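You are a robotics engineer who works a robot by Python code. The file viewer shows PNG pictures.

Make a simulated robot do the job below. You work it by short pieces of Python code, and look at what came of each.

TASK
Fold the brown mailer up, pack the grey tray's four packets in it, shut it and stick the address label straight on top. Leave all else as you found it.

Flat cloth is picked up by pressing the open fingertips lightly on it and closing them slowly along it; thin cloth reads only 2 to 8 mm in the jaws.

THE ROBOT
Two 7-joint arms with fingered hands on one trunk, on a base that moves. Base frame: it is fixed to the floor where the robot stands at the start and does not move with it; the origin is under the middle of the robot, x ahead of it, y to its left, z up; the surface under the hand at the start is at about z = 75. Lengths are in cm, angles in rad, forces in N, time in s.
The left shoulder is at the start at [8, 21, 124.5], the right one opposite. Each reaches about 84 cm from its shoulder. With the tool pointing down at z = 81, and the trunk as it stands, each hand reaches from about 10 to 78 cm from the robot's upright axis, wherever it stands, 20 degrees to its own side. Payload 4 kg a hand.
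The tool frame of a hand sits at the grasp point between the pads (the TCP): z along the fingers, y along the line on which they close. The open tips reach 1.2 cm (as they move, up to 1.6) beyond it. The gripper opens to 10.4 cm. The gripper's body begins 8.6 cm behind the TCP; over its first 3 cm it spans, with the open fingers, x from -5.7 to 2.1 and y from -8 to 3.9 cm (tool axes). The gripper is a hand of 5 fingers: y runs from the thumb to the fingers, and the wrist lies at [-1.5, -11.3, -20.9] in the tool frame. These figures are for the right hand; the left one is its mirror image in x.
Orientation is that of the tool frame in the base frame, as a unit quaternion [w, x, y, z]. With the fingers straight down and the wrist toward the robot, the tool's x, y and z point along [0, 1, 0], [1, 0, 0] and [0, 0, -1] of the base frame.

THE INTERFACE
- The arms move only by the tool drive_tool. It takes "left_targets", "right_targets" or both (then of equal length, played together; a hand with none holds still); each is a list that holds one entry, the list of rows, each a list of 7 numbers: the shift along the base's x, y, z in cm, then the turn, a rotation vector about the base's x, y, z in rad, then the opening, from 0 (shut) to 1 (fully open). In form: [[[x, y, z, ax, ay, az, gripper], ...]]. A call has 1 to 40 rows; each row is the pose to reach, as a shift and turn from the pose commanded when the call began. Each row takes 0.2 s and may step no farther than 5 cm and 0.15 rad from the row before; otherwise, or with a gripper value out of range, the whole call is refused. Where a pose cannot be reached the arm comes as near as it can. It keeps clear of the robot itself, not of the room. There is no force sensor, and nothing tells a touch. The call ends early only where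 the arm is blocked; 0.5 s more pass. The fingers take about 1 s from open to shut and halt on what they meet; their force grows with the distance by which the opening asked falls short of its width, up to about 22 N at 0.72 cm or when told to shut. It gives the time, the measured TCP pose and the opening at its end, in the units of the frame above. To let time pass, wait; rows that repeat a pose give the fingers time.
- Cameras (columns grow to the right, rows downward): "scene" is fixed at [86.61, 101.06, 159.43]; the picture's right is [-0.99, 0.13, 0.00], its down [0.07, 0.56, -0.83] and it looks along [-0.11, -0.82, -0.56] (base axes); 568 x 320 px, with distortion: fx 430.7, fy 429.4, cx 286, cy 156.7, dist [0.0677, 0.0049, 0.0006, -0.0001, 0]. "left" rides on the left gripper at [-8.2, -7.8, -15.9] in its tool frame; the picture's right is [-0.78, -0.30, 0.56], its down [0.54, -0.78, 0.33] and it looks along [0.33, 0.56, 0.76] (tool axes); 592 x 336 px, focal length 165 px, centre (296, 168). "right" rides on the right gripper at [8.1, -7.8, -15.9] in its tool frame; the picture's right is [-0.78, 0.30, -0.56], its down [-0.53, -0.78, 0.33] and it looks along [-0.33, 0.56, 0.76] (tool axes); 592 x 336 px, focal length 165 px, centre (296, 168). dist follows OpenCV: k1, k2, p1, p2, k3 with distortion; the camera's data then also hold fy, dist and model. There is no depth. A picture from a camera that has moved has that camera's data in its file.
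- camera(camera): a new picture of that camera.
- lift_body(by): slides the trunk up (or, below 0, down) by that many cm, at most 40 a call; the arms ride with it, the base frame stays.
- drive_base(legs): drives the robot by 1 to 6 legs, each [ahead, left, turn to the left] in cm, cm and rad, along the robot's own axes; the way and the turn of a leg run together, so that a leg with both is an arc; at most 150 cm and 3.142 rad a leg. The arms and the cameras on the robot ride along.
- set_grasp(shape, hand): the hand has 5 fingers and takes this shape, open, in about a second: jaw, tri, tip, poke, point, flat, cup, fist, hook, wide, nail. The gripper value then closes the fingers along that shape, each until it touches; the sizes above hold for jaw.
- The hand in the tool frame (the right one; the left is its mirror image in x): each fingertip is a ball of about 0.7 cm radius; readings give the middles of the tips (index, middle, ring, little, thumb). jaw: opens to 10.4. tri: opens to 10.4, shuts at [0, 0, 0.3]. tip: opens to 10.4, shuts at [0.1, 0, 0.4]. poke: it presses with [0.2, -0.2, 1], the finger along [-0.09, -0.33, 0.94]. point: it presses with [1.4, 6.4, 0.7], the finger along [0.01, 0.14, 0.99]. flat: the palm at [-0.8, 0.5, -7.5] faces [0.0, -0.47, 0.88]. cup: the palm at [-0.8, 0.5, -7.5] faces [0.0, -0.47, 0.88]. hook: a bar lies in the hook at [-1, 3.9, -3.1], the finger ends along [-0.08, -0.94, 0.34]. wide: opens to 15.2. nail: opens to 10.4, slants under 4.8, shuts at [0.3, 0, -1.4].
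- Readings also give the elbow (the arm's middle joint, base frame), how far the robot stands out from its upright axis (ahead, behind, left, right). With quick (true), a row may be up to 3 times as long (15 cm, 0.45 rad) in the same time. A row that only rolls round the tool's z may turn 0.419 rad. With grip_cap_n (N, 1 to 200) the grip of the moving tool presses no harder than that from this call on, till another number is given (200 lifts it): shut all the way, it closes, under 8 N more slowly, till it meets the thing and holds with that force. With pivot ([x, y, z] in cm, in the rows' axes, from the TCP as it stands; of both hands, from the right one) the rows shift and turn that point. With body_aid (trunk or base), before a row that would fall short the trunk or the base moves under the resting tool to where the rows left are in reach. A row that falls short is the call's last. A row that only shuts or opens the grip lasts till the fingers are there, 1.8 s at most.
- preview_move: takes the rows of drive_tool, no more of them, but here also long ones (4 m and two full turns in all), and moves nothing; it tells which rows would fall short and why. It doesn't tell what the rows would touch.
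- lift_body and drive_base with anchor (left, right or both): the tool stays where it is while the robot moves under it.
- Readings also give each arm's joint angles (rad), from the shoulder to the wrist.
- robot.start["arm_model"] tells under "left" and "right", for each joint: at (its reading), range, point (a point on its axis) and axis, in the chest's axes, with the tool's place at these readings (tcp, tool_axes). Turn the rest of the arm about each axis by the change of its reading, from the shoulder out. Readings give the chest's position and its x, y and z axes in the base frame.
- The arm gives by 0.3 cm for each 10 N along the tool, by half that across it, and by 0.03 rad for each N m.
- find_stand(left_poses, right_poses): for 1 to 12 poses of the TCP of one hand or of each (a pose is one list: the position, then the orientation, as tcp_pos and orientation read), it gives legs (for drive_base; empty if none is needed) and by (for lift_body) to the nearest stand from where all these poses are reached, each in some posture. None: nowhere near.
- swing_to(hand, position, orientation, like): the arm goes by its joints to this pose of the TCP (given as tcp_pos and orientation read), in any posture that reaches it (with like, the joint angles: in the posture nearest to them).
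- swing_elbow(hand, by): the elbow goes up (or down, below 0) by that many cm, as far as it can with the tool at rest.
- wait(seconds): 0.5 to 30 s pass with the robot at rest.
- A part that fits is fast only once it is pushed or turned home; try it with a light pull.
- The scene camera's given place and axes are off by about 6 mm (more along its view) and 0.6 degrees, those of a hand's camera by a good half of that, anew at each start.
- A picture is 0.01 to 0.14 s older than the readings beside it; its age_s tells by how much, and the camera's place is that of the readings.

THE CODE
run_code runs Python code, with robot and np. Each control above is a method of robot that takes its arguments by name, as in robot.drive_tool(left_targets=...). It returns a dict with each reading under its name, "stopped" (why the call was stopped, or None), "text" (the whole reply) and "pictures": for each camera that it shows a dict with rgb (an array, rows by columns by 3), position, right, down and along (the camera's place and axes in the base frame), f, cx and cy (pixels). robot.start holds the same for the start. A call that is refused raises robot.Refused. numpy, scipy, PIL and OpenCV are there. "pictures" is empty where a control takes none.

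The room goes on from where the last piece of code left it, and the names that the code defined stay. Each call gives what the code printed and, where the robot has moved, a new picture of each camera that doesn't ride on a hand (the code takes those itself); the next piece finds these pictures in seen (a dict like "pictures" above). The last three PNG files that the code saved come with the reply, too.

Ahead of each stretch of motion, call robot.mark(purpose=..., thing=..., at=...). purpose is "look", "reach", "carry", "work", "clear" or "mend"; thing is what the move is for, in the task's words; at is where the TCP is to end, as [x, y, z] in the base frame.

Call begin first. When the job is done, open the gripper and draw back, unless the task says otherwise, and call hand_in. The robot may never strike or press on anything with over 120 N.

Request:
begin()

```text
The code runs in /workdir/runs/start0.
clock: 0.0
left_tcp_pos: [56.74, 6.37, 100.74]
left_orientation: [-0.001, 0.708, 0.706, 0.0]
left_gripper_width: 10.39
left_shape: jaw
left_fingertips: [[-0.58, 5.78, 0.31], [1.16, 5.88, 0.39], [2.7, 6.06, -0.01], [4.35, 5.65, -1.95], [0.02, -5.97, 0.15]]
left_joint angles: [-0.264, 0.714, -0.106, 1.58, -0.148, -1.679, 0.304]
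left_elbow: [25.6, 16.53, 100.39]
right_tcp_pos: [37.79, -31.7, 100.77]
right_orientation: [0.0, 0.707, 0.707, 0.0]
right_gripper_width: 10.36
right_shape: jaw
right_fingertips: [[0.68, 5.84, 0.26], [-1.0, 5.85, 0.45], [-2.8, 5.94, -0.01], [-4.28, 5.71, -1.94], [0.08, -5.89, 0.21]]
right_joint angles: [0.391, 0.33, 0.213, 2.258, 0.316, -2.012, -0.393]
right_elbow: [15.42, -23.58, 95.56]
trunk travel left (down, up): [-62.0, 22.0]
robot x, y, heading: [0.05, -0.16, -0.001]
stands out: [64.3, 27.0, 28.8, 37.9]
chest position: [0.31, -0.08, 124.57]
chest axes: [[1.0, 0.0, -0.0023], [0.0, 1.0, 0.0006], [0.0023, -0.0006, 1.0]]
at 0 s; pictures: scene
```

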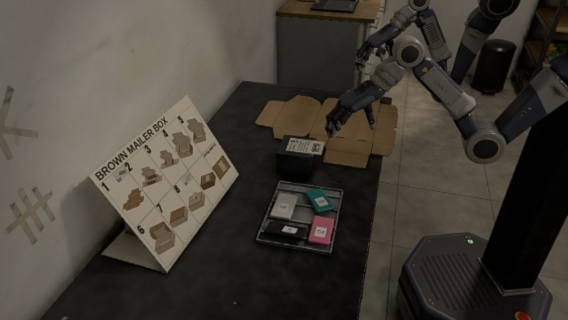

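```python
import cv2, json
from PIL import Image
print({k:(v if k not in('pictures','text') else '...') for k,v in robot.start.items()})
def shot(name,scale=3,fn=None,gain=1.0):
    r=robot.camera(camera=name)
    p=r['pictures'][name]
    im=p['rgb']
    im2=cv2.resize(im,None,fx=scale,fy=scale,interpolation=cv2.INTER_CUBIC)
    im2=np.clip(im2.astype(float)*gain,0,255).astype(np.uint8)
    Image.fromarray(im2).save(fn or name+'.png')
    return p
S0=shot('scene',gain=1.6);L0=shot('left',gain=1.3);R0=shot('right',gain=1.3)
for p in (S0,L0,R0): print({k:v for k,v in p.items() if k!='rgb'})
```

```text
{'stopped': None, 'text': '...', 'clock': 0.0, 'left_tcp_pos': [56.74, 6.37, 100.74], 'left_orientation': [-0.001, 0.708, 0.706, 0.0], 'left_gripper_width': 10.39, 'left_shape': 'jaw', 'left_fingertips': [[-0.58, 5.78, 0.31], [1.16, 5.88, 0.39], [2.7, 6.06, -0.01], [4.35, 5.65, -1.95], [0.02, -5.97, 0.15]], 'left_joint angles': [-0.264, 0.714, -0.106, 1.58, -0.148, -1.679, 0.304], 'left_elbow': [25.6, 16.53, 100.39], 'right_tcp_pos': [37.79, -31.7, 100.77], 'right_orientation': [0.0, 0.707, 0.707, 0.0], 'right_gripper_width': 10.36, 'right_shape': 'jaw', 'right_fingertips': [[0.68, 5.84, 0.26], [-1.0, 5.85, 0.45], [-2.8, 5.94, -0.01], [-4.28, 5.71, -1.94], [0.08, -5.89, 0.21]], 'right_joint angles': [0.391, 0.33, 0.213, 2.258, 0.316, -2.012, -0.393], 'right_elbow': [15.42, -23.58, 95.56], 'trunk travel left (down, up)': [-62.0, 22.0], 'robot x, y, heading': [0.05, -0.16, -0.001], 'stands out': [64.3, 27.0, 28.8, 37.9], 'chest position': [0.31, -0.08, 124.57], 'chest axes': [[1.0, 0.0, -0.0023], [0.0, 1.0, 0.0006], [0.0023, -0.0006, 1.0]], 'pictures': '...', 'arm_model': {'left': {'at': [-0.26407, 0.71367, -0.10612, 1.5804, -0.14923, -1.67901, 0.30299], 'range': [[-1.8675,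 1.8675], [-1.15192, 2.16421], [-2.56563, 2.56563], [0.03491, 2.56563], [-2.86234, 2.86234], [-2.00713, 2.00713], [-3.00197, 3.00197]], 'point': [[7.69, 21.08, 7.01], [7.71, 21.08, 0.01], [13.41, 19.54, -6.77], [25.33, 16.53, -23.92], [30.68, 14.04, -16.09], [44.76, 7.99, -2.63], [48.99, 7.99, -8.2]], 'axis': [[-0.0023, 0.0006, 1.0], [-0.2609, -0.9654, 0.0], [-0.6337, 0.1713, 0.7543], [-0.3366, -0.9391, -0.0695], [-0.6904, 0.2963, -0.66], [-0.2377, -0.9545, -0.1799], [-0.6047, 0.0005, 0.7964]], 'slides': [False, False, False, False, False, False, False], 'tcp': [56.18, 6.48, -23.51], 'tool_axes': [[0.0, 1.0, -0.0006], [1.0, 0.0, 0.0036], [0.0036, -0.0006, -1.0]]}, 'right': {'at': [0.39095, 0.32987, 0.21345, 2.25776, 0.31625, -2.01271, -0.39218], 'range': [[-1.8675, 1.8675], [-1.15192, 2.16421], [-2.56563, 2.56563], [0.03491, 2.56563], [-2.86234, 2.86234], [-2.00713, 2.00713], [-3.00197, 3.00197]], 'point': [[7.69, -20.92, 7.04], [7.71, -20.92, 0.04], [10.42, -22.04, -8.47], [15.21, -23.55, -28.96], [17.67, -25.97, -19.78], [25.96, -33.01, -2.52], [30.2, -33.02, -8.1]], 'axis': [[0.0023, -0.0006, -1.0], [-0.3811, -0.9245, -0.0003], [0.3016, -0.124, -0.9453], [-0.5575, -0.8272, -0.0694], [0.4066, -0.345, 0.8459], [-0.3048, -0.9241, -0.2304], [0.6046, -0.0008, -0.7966]], 'slides': [False, False, False, False, False, False, False], 'tcp': [37.38, -31.53, -23.41], 'tool_axes': [[0.0004, 1.0, -0.0007], [1.0, -0.0004, 0.0035], [0.0035, -0.0007, -1.0]]}}}
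{'position': array([ 86.61, 101.06, 159.43]), 'right': array([-0.9917,  0.1289,  0.    ]), 'down': array([ 0.0725,  0.5581, -0.8266]), 'along': array([-0.1065, -0.8197, -0.5628]), 'f': 430.7, 'cx': 286.0, 'cy': 156.7, 'fy': 429.4, 'dist': array([ 0.0677,  0.0049,  0.0006, -0.0001,  0.    ]), 'model': 'radial', 'age_s': 0.119}
{'position': array([ 48.81,  -1.73, 116.66]), 'right': array([-0.2969, -0.7756, -0.5571]), 'down': array([-0.7769,  0.5354, -0.3314]), 'along': array([ 0.5553,  0.3344, -0.7615]), 'f': 164.9, 'cx': 296.0, 'cy': 168.0, 'age_s': 0.137}
{'position': array([ 30.02, -23.63, 116.69]), 'right': array([ 0.2951, -0.7766,  0.5565]), 'down': array([-0.7772, -0.5339, -0.3329]), 'along': array([ 0.5556, -0.3342, -0.7613]), 'f': 164.9, 'cx': 296.0, 'cy': 168.0, 'age_s': 0.107}
at 0 s; pictures: scene.png, left.png, right.png
```

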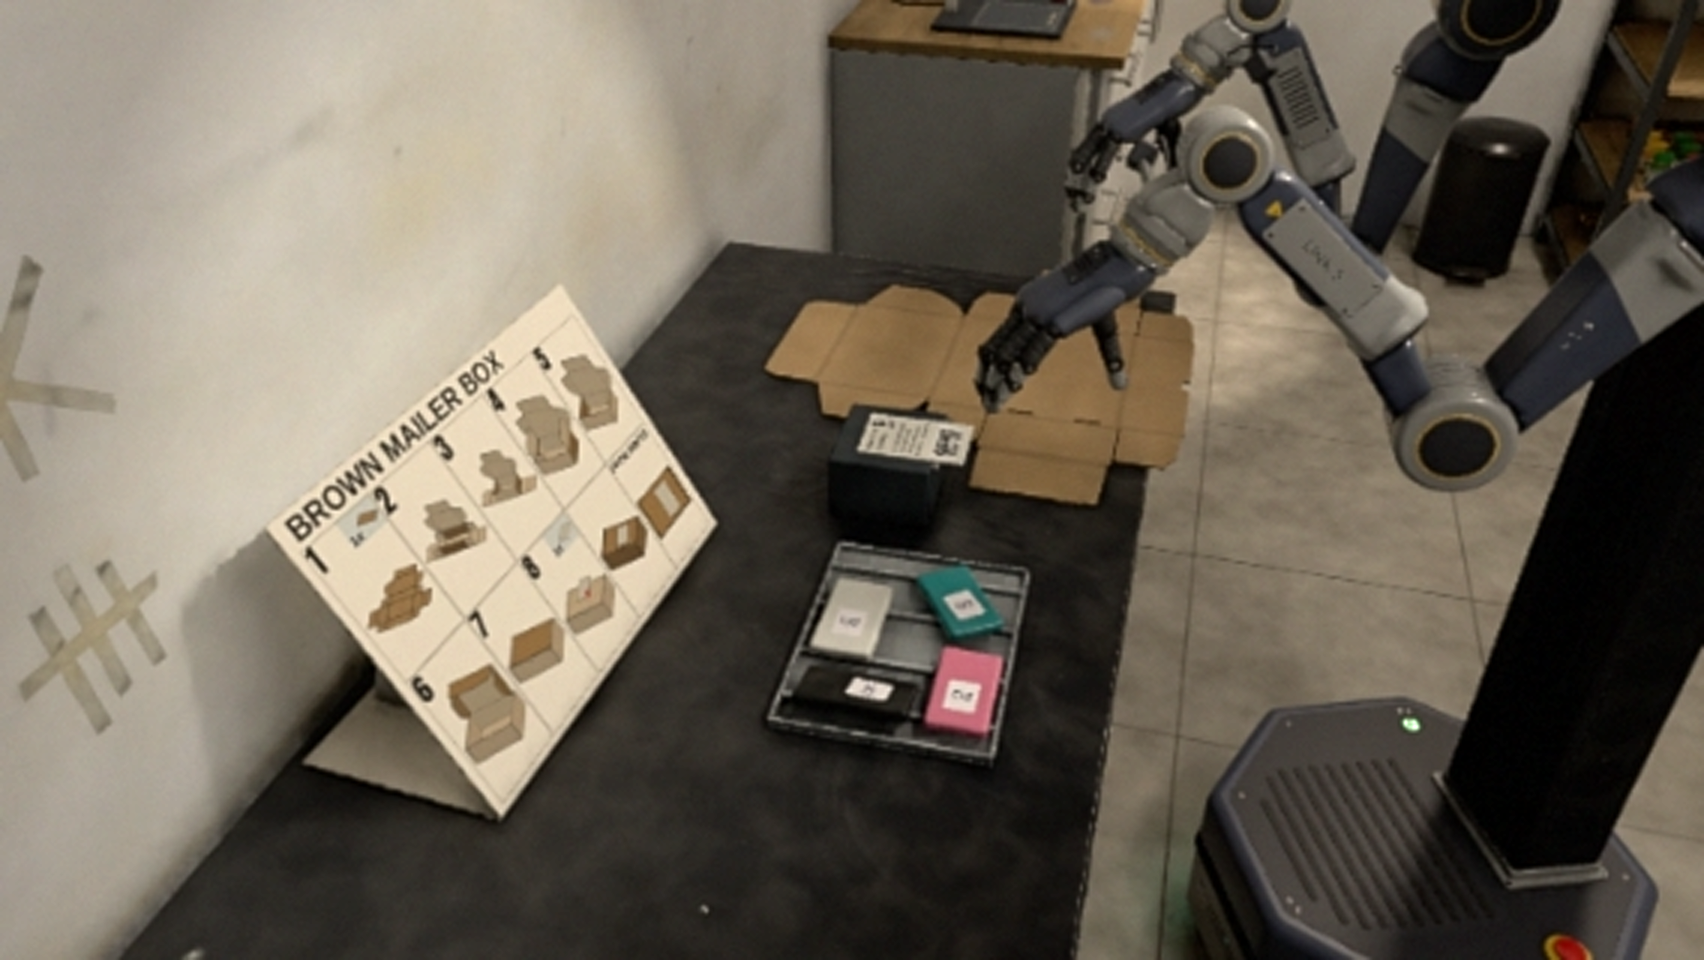

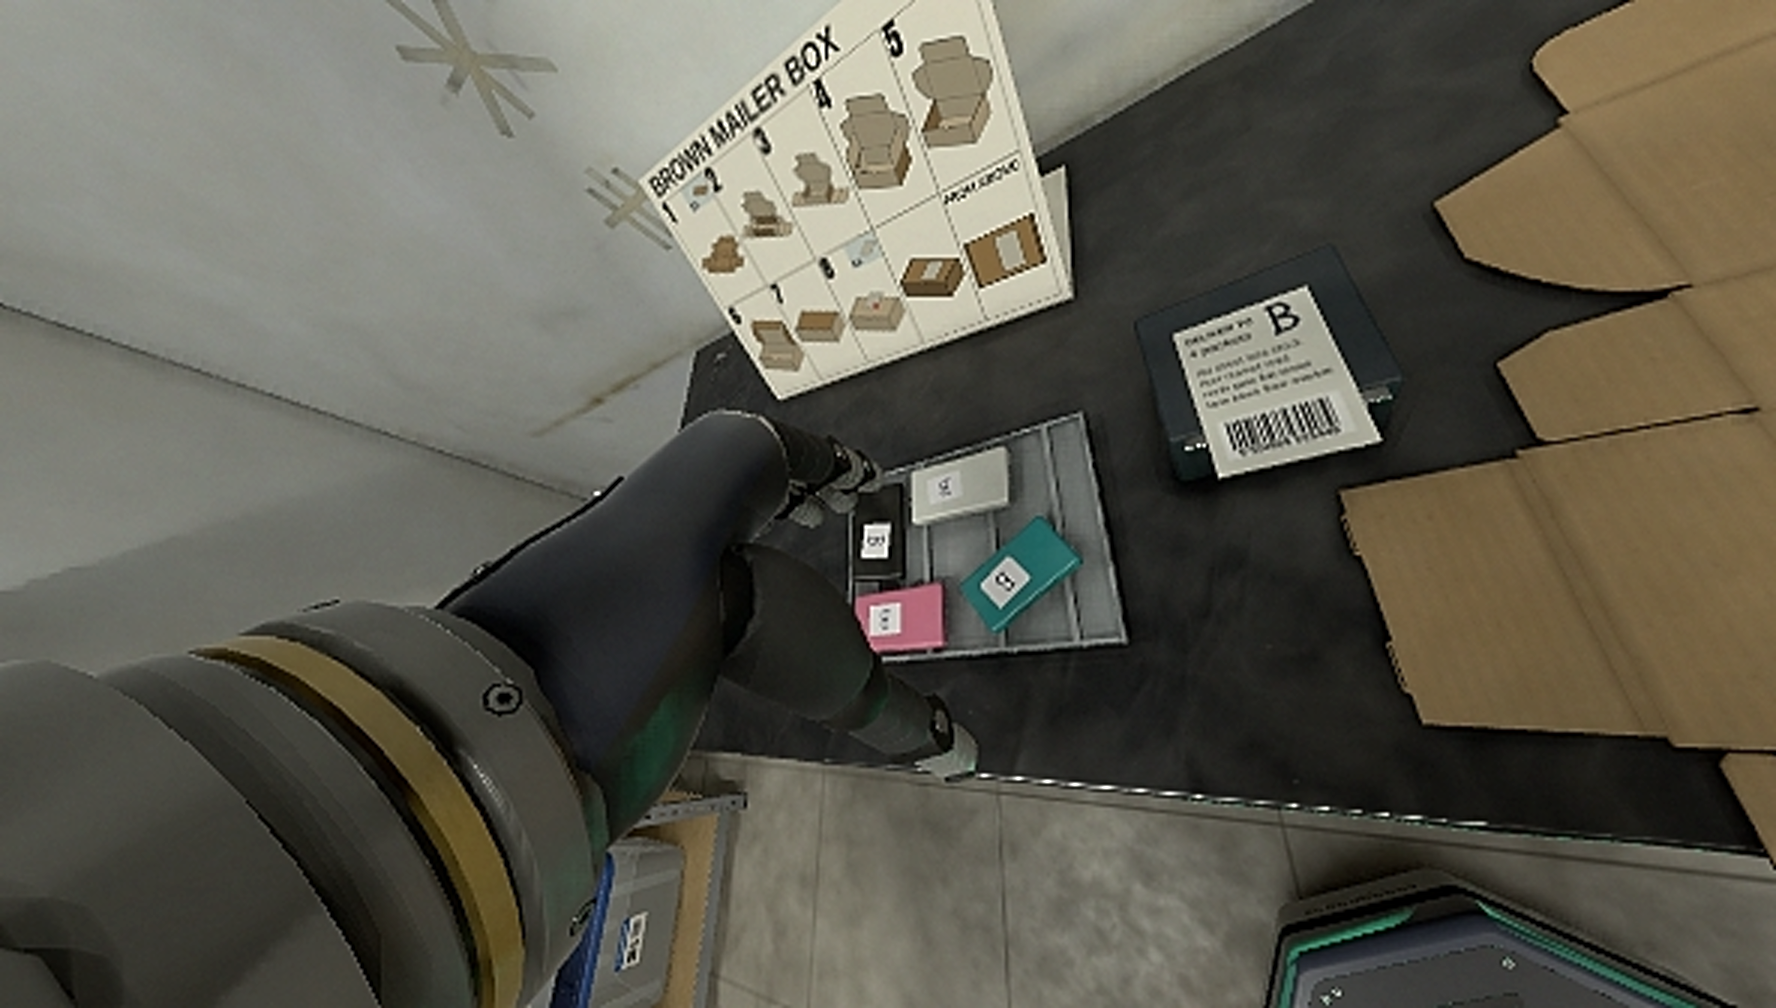

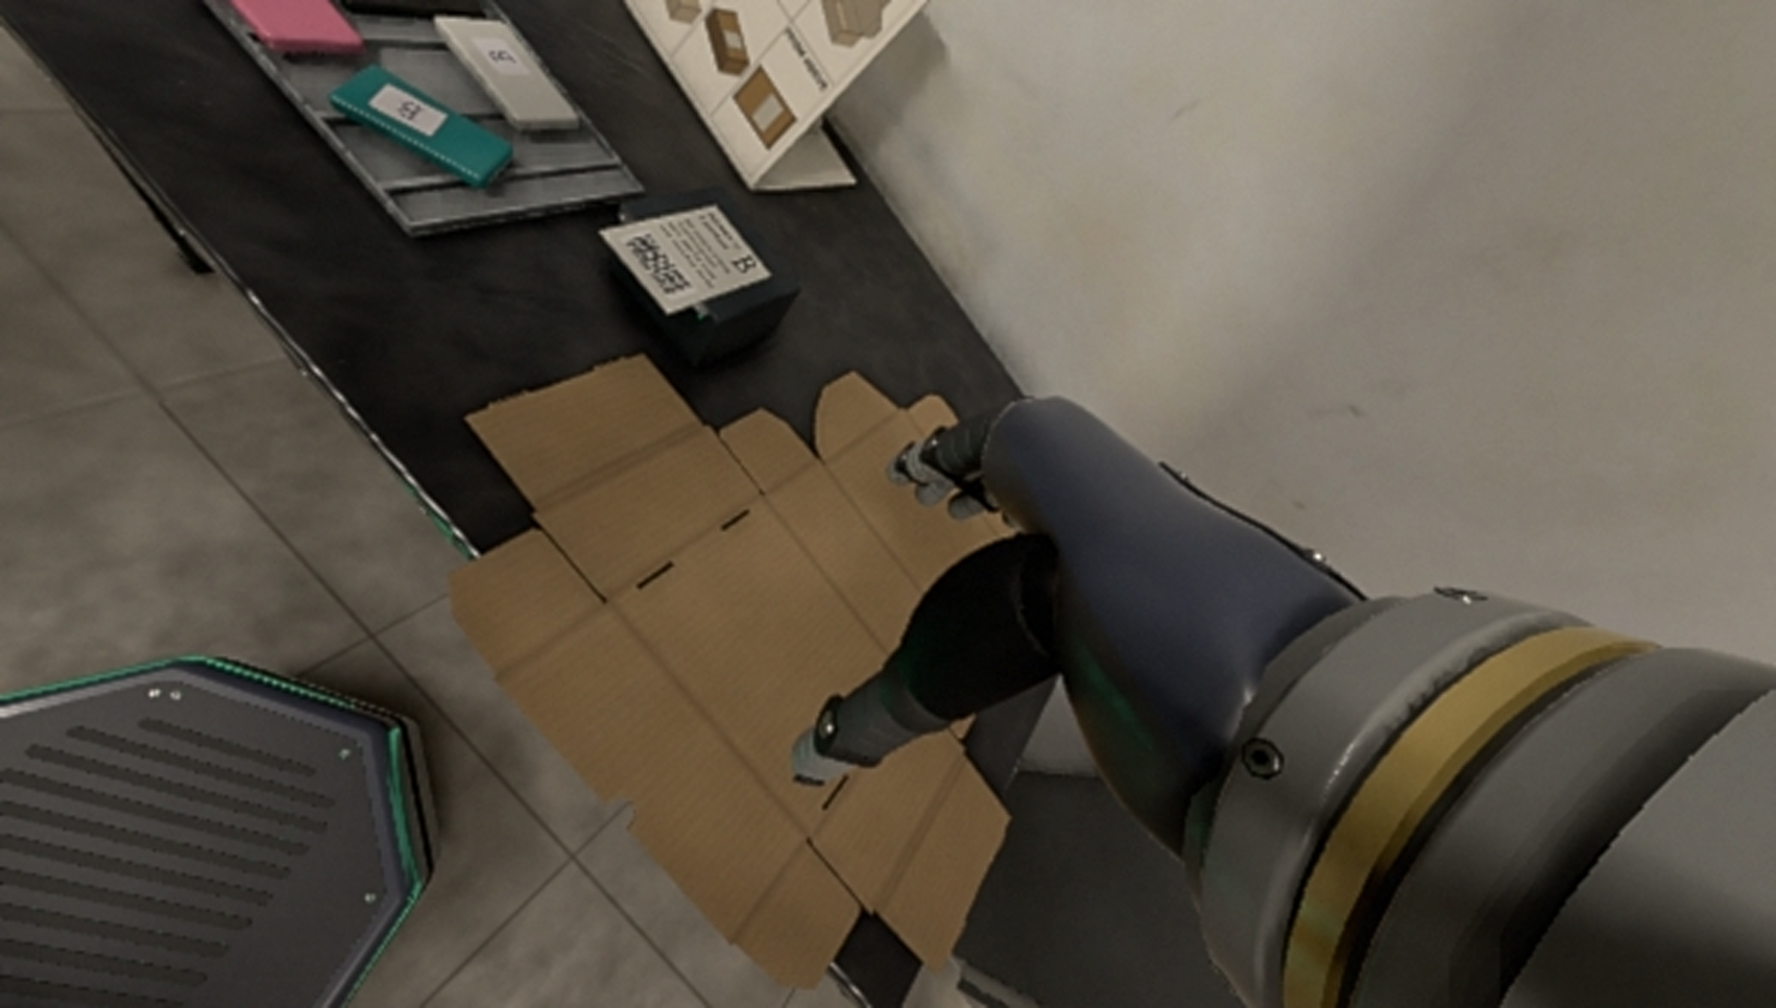

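```python
def avg(name,n=6):
    ps=[robot.camera(camera=name)['pictures'][name] for _ in range(n)]
    p=dict(ps[-1]); p['rgb']=np.mean([q['rgb'].astype(np.float32) for q in ps],0); return p
def proj(p,P):
    P=np.asarray(P,float); d=P-np.array(p['position'])
    x=d@np.array(p['right']); y=d@np.array(p['down']); z=d@np.array(p['along'])
    z=np.where(z<1e-3,1e-3,z)
    x=x/z;y=y/z
    if 'dist' in p and p['dist'] is not None:
        k1,k2,p1,p2,k3=p['dist']; r2=x*x+y*y; c=1+k1*r2+k2*r2**2+k3*r2**3
        x,y=x*c+2*p1*x*y+p2*(r2+2*x*x), y*c+p1*(r2+2*y*y)+2*p2*x*y
    return np.stack([p['f']*x+p['cx'],p.get('fy',p['f'])*y+p['cy']],-1)
def ray(p,u,v):
    x=(u-p['cx'])/p['f'];y=(v-p['cy'])/p.get('fy',p['f'])
    if 'dist' in p and p['dist'] is not None:
        K=np.array([[p['f'],0,p['cx']],[0,p.get('fy',p['f']),p['cy']],[0,0,1]])
        x,y=cv2.undistortPoints(np.array([[[u,v]]],float),K,np.array(p['dist']))[0,0]
    d=np.array(p['right'])*x+np.array(p['down'])*y+np.array(p['along'])
    return np.array(p['position'],float),d/np.linalg.norm(d)
def onz(p,u,v,z):
    o,d=ray(p,u,v); return o+d*(z-o[2])/d[2]
def tri(*obs):
    A=np.zeros((3,3));b=np.zeros(3)
    for p,u,v in obs:
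        o,d=ray(p,u,v);M=np.eye(3)-np.outer(d,d);A+=M;b+=M@o
    X=np.linalg.solve(A,b)
    return X,[np.round(proj(p,X)-[u,v],1) for p,u,v in obs]
def save(im,fn,gain=1.0,gamma=1.0):
    im=np.clip(255*(np.clip(im*gain,0,255)/255.)**gamma,0,255).astype(np.uint8); Image.fromarray(im).save(fn)
def top(p,z,x0,x1,y0,y1,s=20,fn=None,gain=1.4,grid=5,gamma=0.9):
    # image: up=+x, left=+y
    xs=x1-np.arange(int((x1-x0)*s))/s; ys=y1-np.arange(int((y1-y0)*s))/s
    X,Y=np.meshgrid(xs,ys,indexing='ij'); uv=proj(p,np.stack([X,Y,np.full_like(X,z)],-1)).astype(np.float32)
    im=cv2.remap(p['rgb'].astype(np.float32),uv[...,0]-0.5,uv[...,1]-0.5,cv2.INTER_CUBIC)
    im=np.clip(255*(np.clip(im*gain,0,255)/255.)**gamma,0,255).astype(np.uint8).copy()
    if grid:
        for x in np.arange(np.ceil(x0/grid)*grid,x1,grid):
            r=int((x1-x)*s); cv2.putText(im,'%g'%x,(2,r+4),0,0.45,(255,255,0),1)
            for y in np.arange(np.ceil(y0/grid)*grid,y1,grid):
                c=int((y1-y)*s); cv2.drawMarker(im,(c,r),(0,255,255),0,5,1)
        for y in np.arange(np.ceil(y0/grid)*grid,y1,grid):
            cv2.putText(im,'%g'%y,(int((y1-y)*s)-10,12),0,0.45,(255,255,0),1)
    if fn: Image.fromarray(im).save(fn)
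    return im
def crop(p,u0,u1,v0,v1,s=8,fn='crop.png',gain=1.4,gamma=0.9,pts=None,tick=10):
    im=cv2.resize(p['rgb'][v0:v1,u0:u1].astype(np.float32),None,fx=s,fy=s,interpolation=cv2.INTER_CUBIC)
    im=np.clip(255*(np.clip(im*gain,0,255)/255.)**gamma,0,255).astype(np.uint8).copy()
    if tick:
        for u in range(int(np.ceil(u0/tick)*tick),u1,tick):
            cv2.line(im,(int((u-u0)*s),0),(int((u-u0)*s),6),(255,255,0),1); cv2.putText(im,str(u),(int((u-u0)*s)-12,18),0,0.38,(255,255,0),1)
        for v in range(int(np.ceil(v0/tick)*tick),v1,tick):
            cv2.line(im,(0,int((v-v0)*s)),(6,int((v-v0)*s)),(255,255,0),1); cv2.putText(im,str(v),(8,int((v-v0)*s)+4),0,0.38,(255,255,0),1)
    if pts is not None:
        for q in proj(p,np.array(pts,float)).reshape(-1,2):
            cv2.drawMarker(im,(int((q[0]-u0)*s),int((q[1]-v0)*s)),(0,255,0),0,9,1)
    if fn: Image.fromarray(im).save(fn)
    return im
S0=avg('scene',10);L0=avg('left',10);R0=avg('right',10)
top(R0,75,20,85,-65,15,s=16,fn='a.png');top(L0,75,20,95,-35,50,s=14,fn='b.png');top(S0,75,20,95,-70,50,s=12,fn='c.png',gain=1.8)
```

```text
at 0 s; pictures: a.png, b.png, c.png
```

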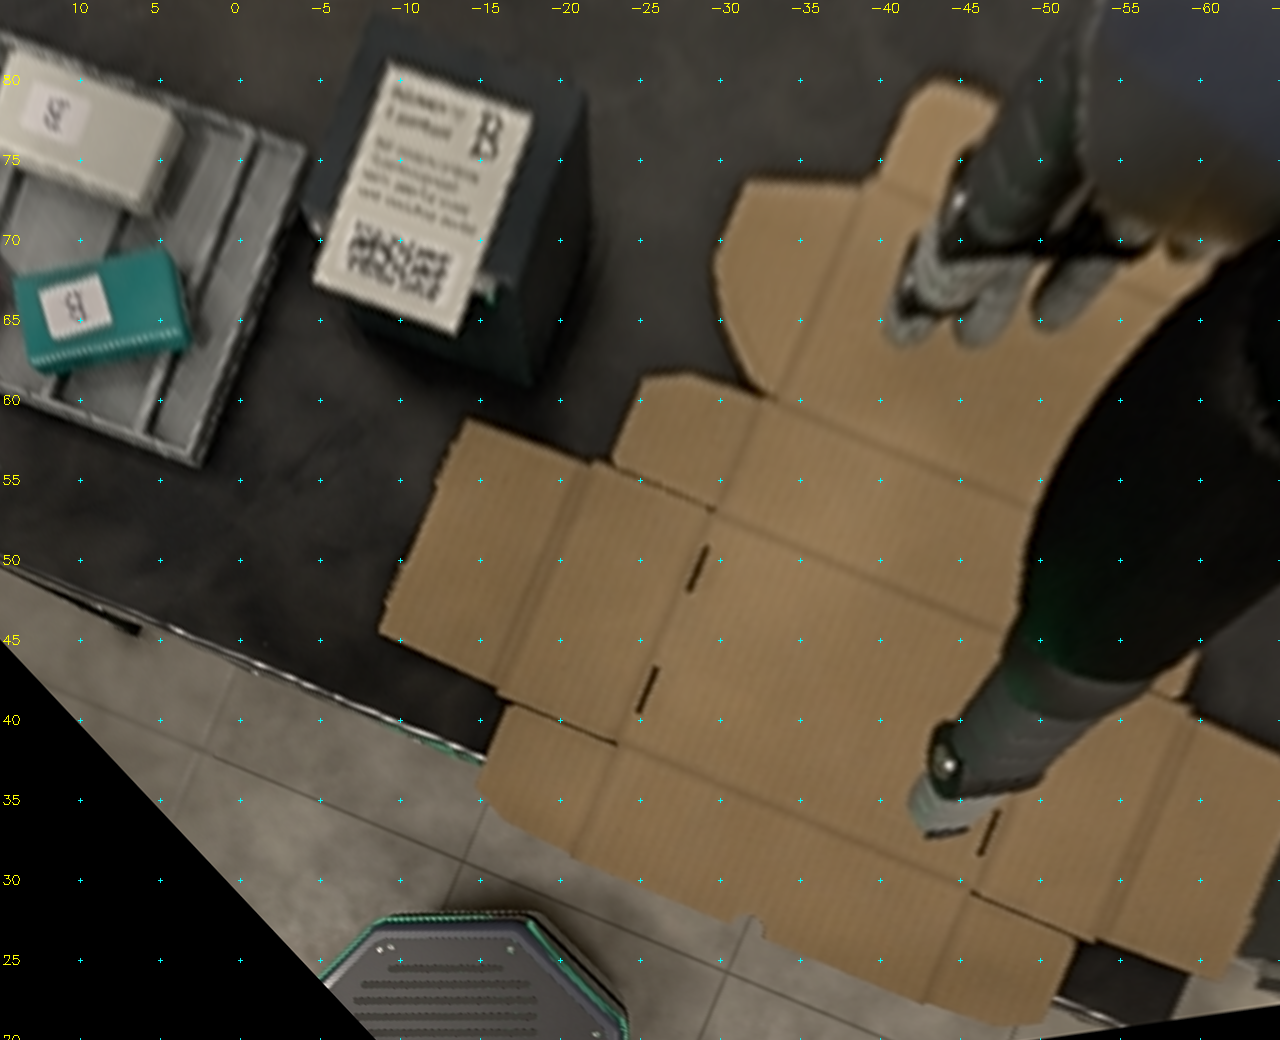

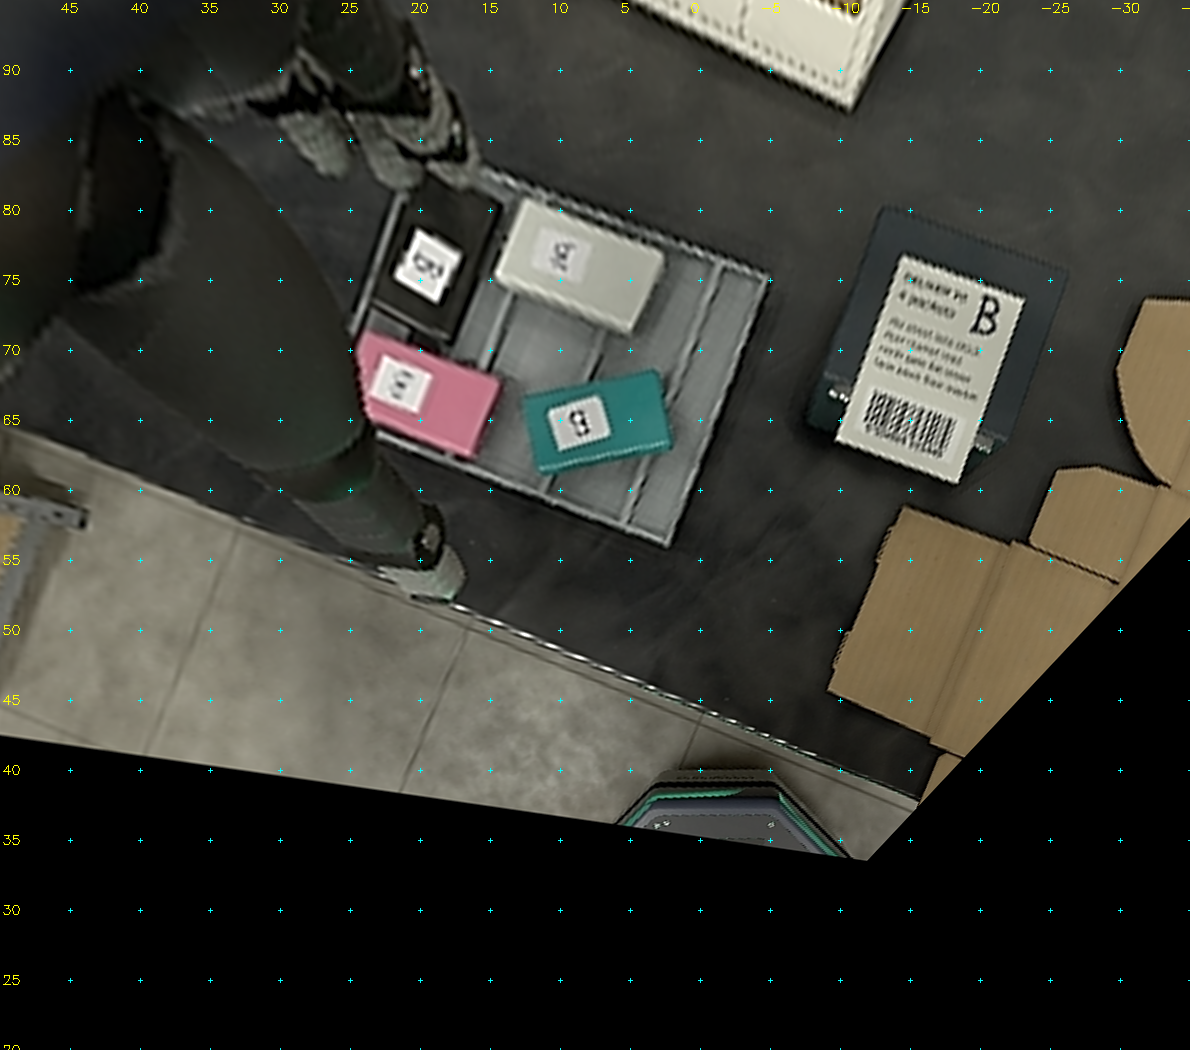

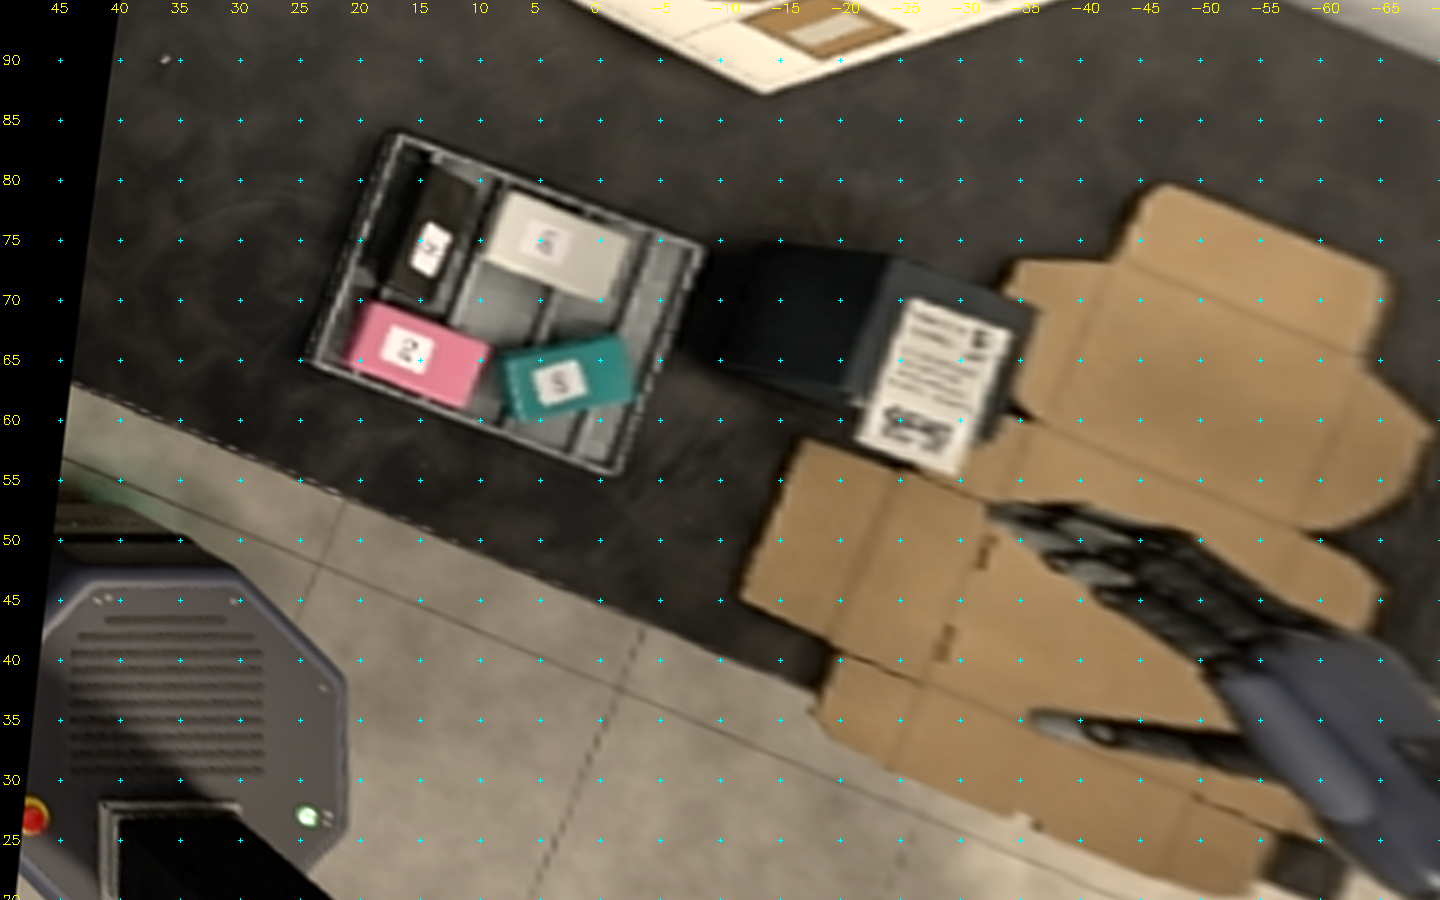

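```python
src=np.float32([[266,527],[560,285],[717,523],[503,820]])/3
W,H=1600,1100
M=cv2.getPerspectiveTransform(src-0.5,np.float32([[0,0],[W,0],[W,H],[0,H]]))
save(cv2.warpPerspective(S0['rgb'],M,(W,H),flags=cv2.INTER_CUBIC),'a.png',1.6)
src=np.float32([[637,172],[960,-90],[1074,297],[781,399]])/3
M=cv2.getPerspectiveTransform(src-0.5,np.float32([[0,0],[W,0],[W,H],[0,H]]))
save(cv2.warpPerspective(L0['rgb'],M,(W,H),flags=cv2.INTER_CUBIC),'b.png',1.4)
crop(L0,205,365,0,140,s=9,fn='c.png');
```

```text
at 0 s; pictures: a.png, b.png, c.png
```

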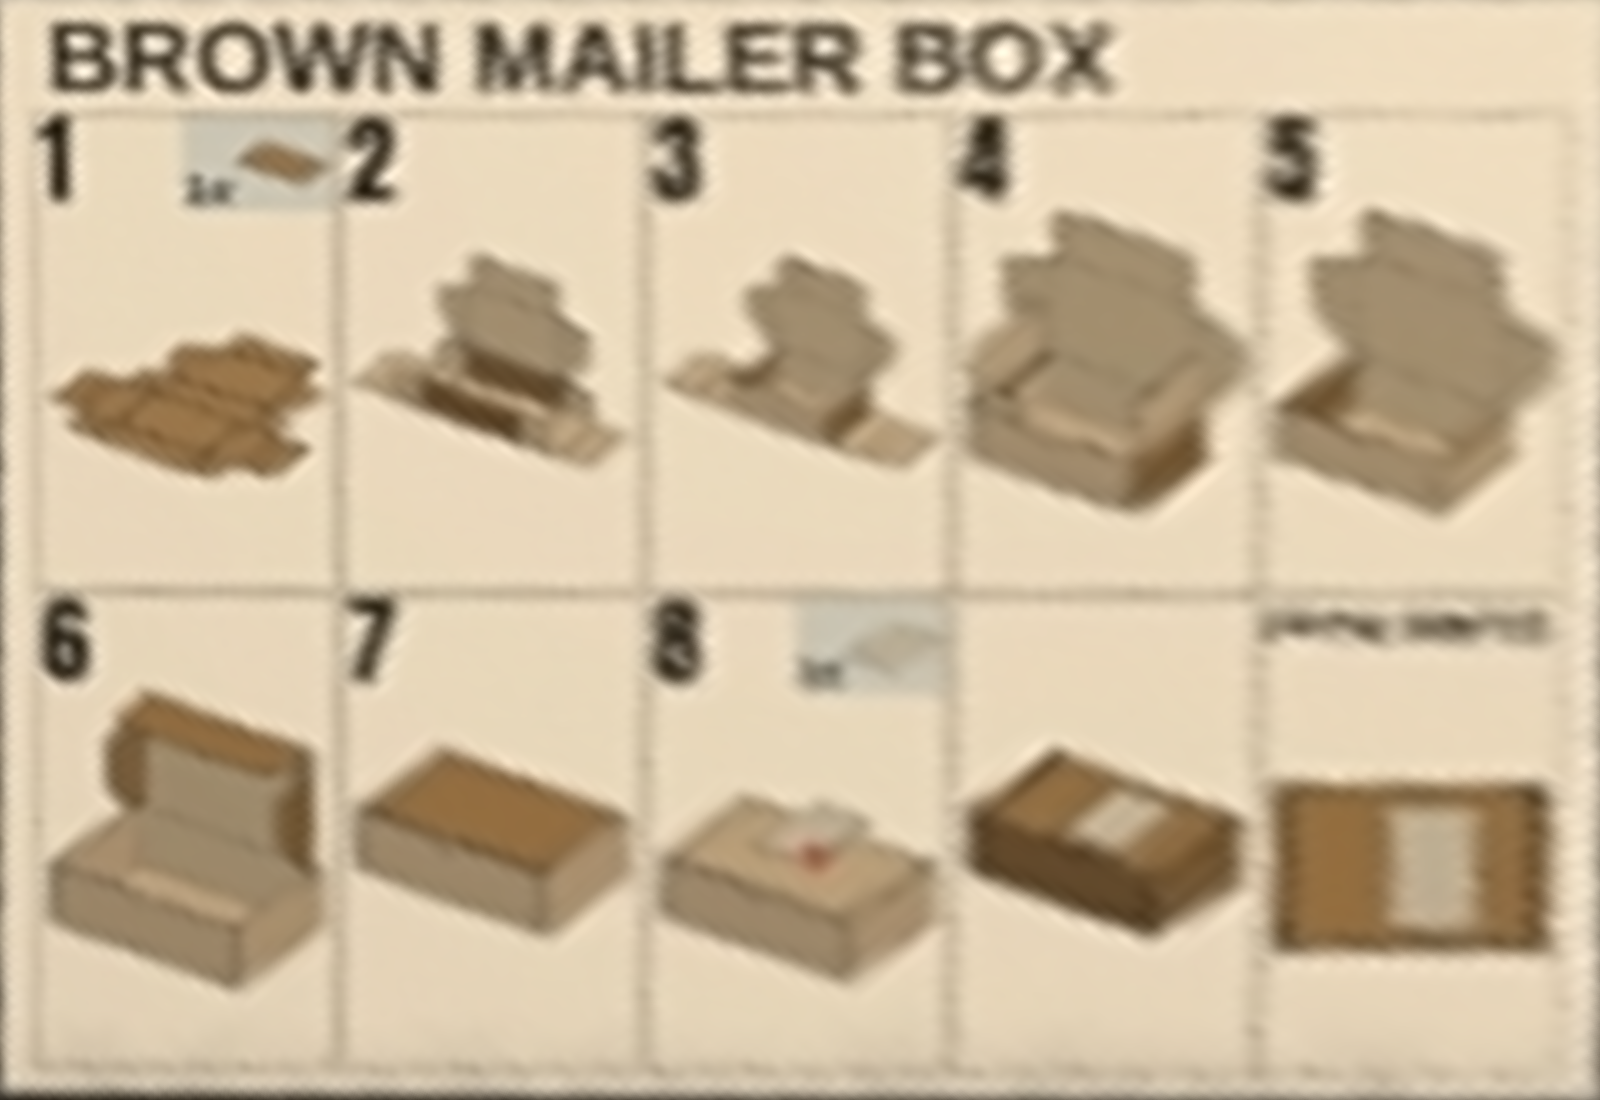

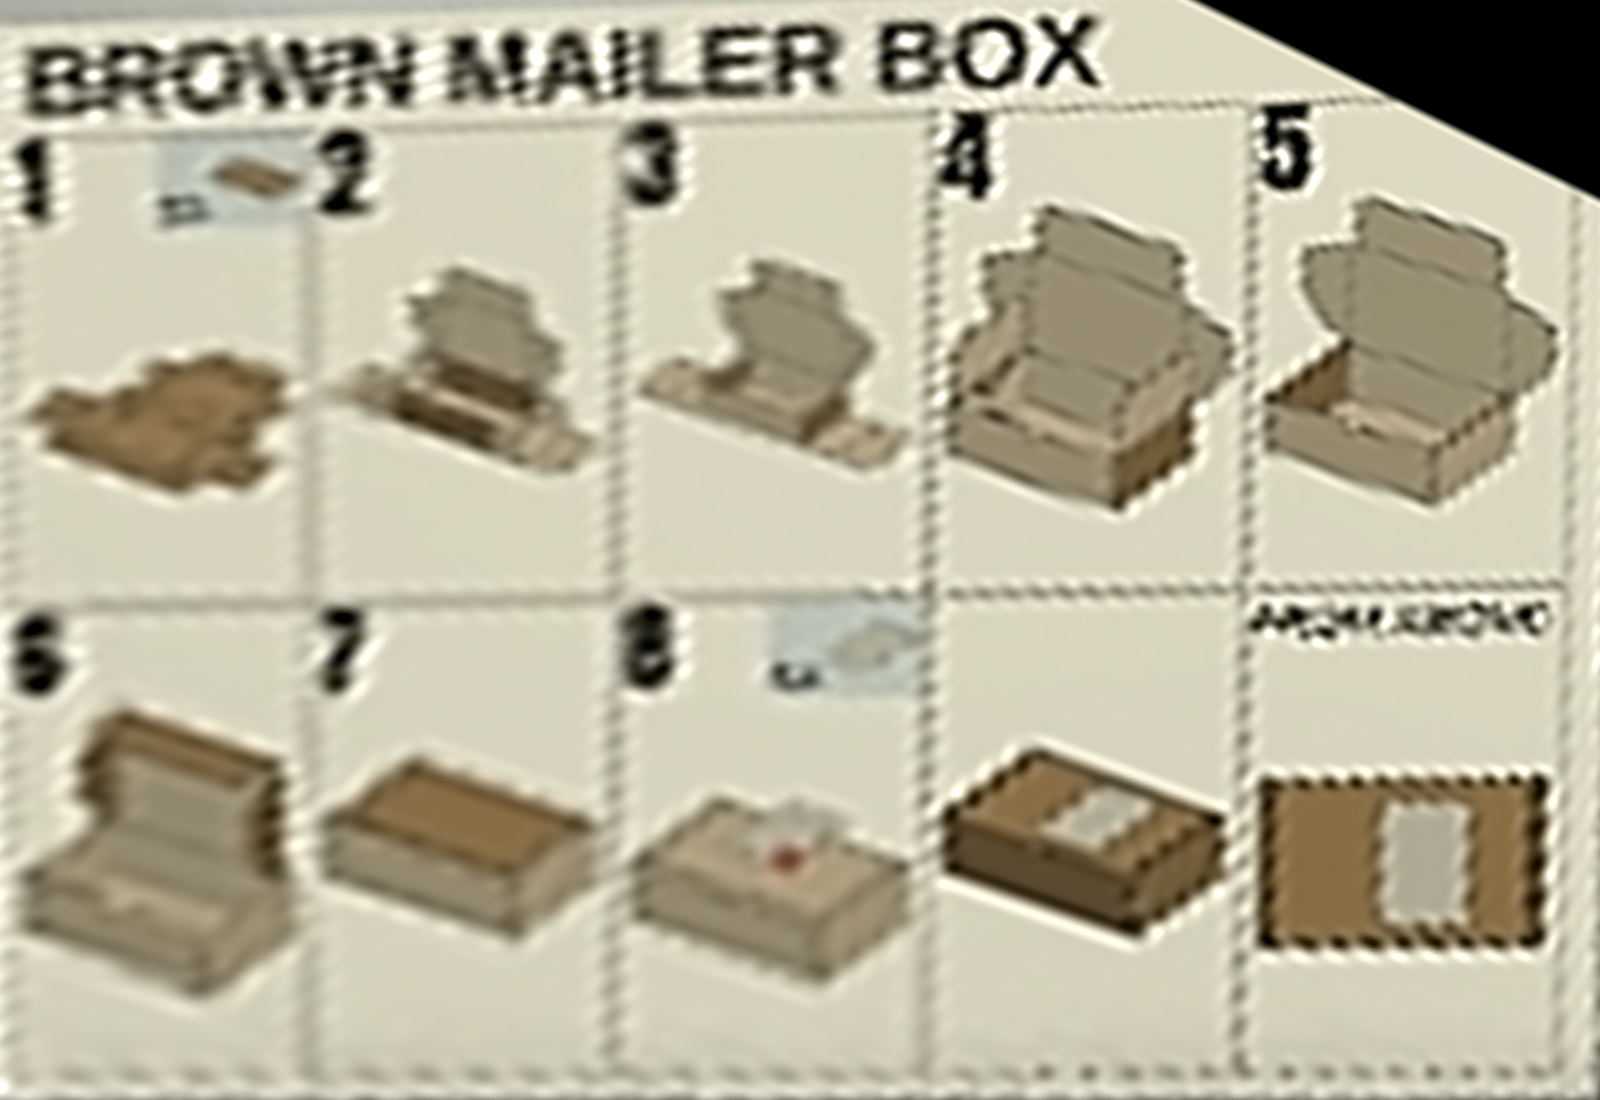

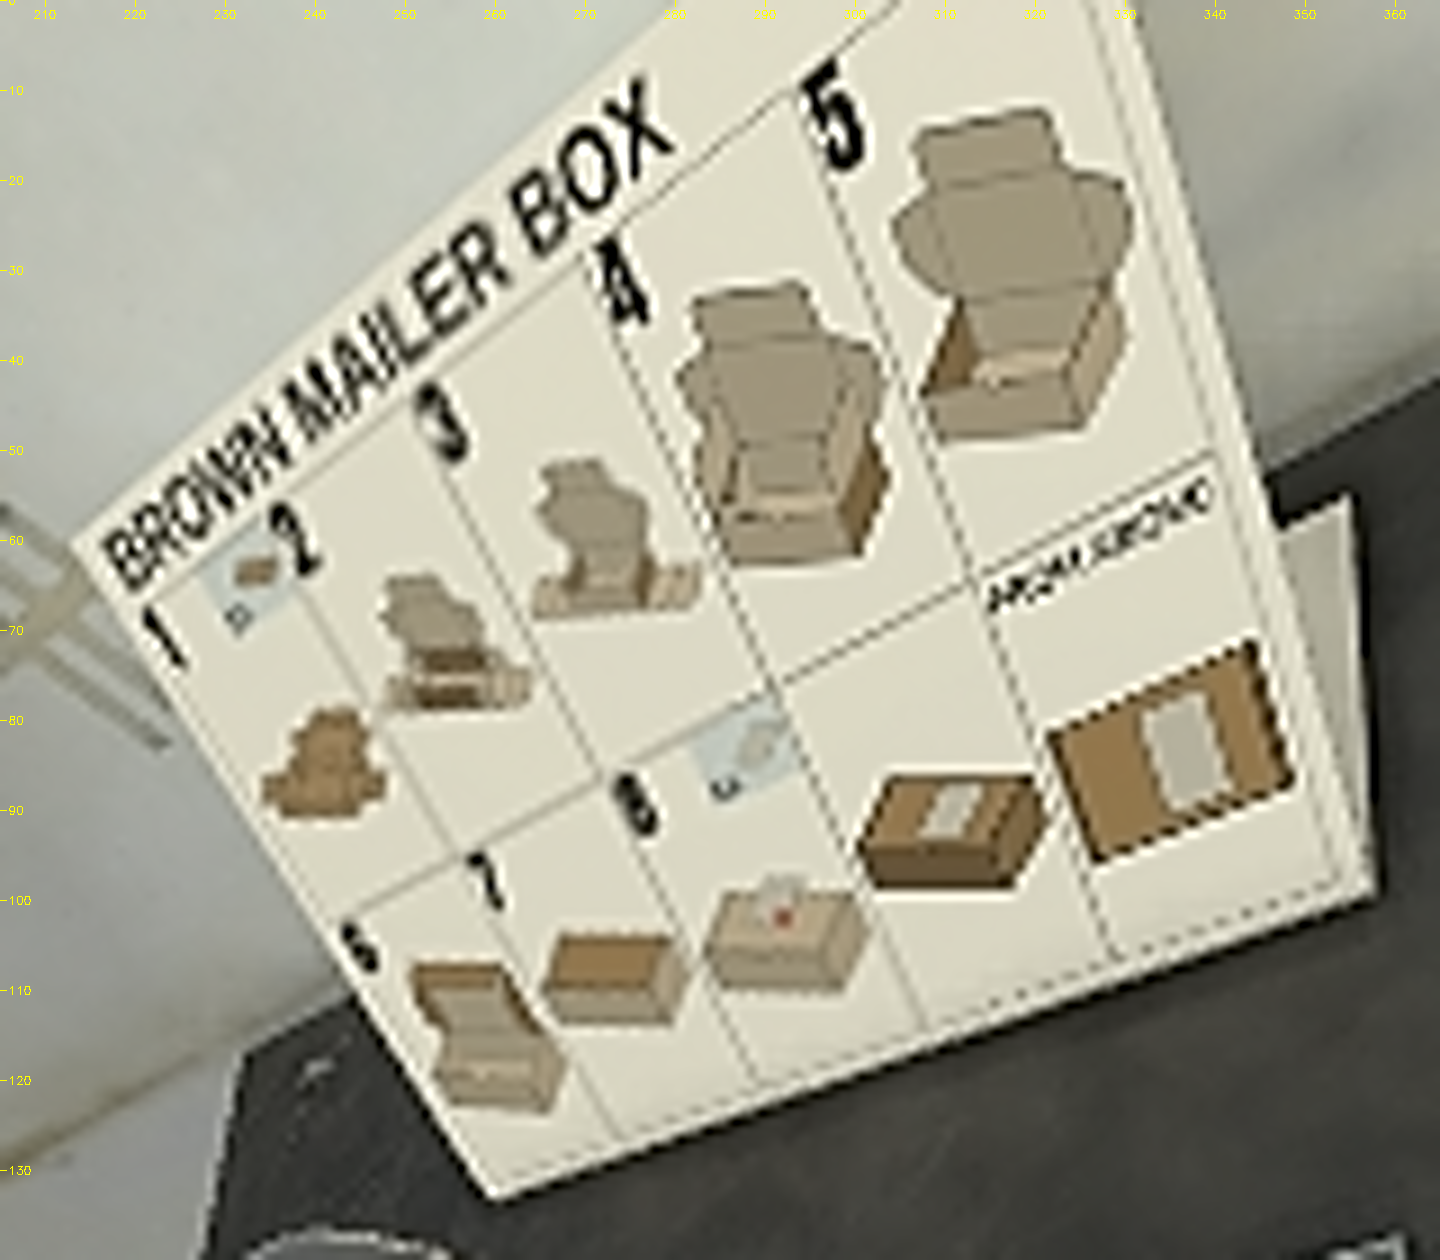

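```python
from scipy.spatial.transform import Rotation as Rot
def planeview(p,O,U,V,u0,u1,v0,v1,s=20,fn=None,gain=1.4,grid=5,gamma=0.9,lines=None):
    # right=U, up=V
    O,U,V=map(np.array,(O,U,V))
    us=u0+np.arange(int((u1-u0)*s))/s; vs=v1-np.arange(int((v1-v0)*s))/s
    Vv,Uu=np.meshgrid(vs,us,indexing='ij'); uv=proj(p,O+Uu[...,None]*U+Vv[...,None]*V).astype(np.float32)
    im=cv2.remap(p['rgb'].astype(np.float32),uv[...,0]-0.5,uv[...,1]-0.5,cv2.INTER_CUBIC)
    im=np.clip(255*(np.clip(im*gain,0,255)/255.)**gamma,0,255).astype(np.uint8).copy()
    if grid:
        for v in np.arange(np.ceil(v0/grid)*grid,v1,grid):
            r=int(round((v1-v)*s)); cv2.putText(im,'%g'%v,(2,r+4),0,0.45,(255,255,0),1)
            for u in np.arange(np.ceil(u0/grid)*grid,u1,grid):
                cv2.drawMarker(im,(int(round((u-u0)*s)),r),(0,255,255),0,5,1)
        for u in np.arange(np.ceil(u0/grid)*grid,u1,grid):
            cv2.putText(im,'%g'%u,(int((u-u0)*s)-10,12),0,0.45,(255,255,0),1)
    if fn: Image.fromarray(im).save(fn)
    return im
th=-0.388
F=np.array([np.cos(th),np.sin(th),0]);Lf=np.array([-np.sin(th),np.cos(th),0]);Z=np.array([0,0,1.])
O=np.array([41.25,-37.6,75.2])
planeview(R0,O,-Lf,F,-32,34,-20,42,s=20,fn='a.png',grid=2);
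planeview(S0,O+[-0.5,-2.5,0],-Lf,F,-32,34,-20,42,s=20,fn='b.png',grid=2,gain=1.7);
planeview(S0,[56.74,6.37,100.74],[-1,0,0],Z,-12,30,-6,30,s=30,fn='c.png',grid=2,gain=2.2);
```

```text
at 0 s; pictures: a.png, b.png, c.png
```

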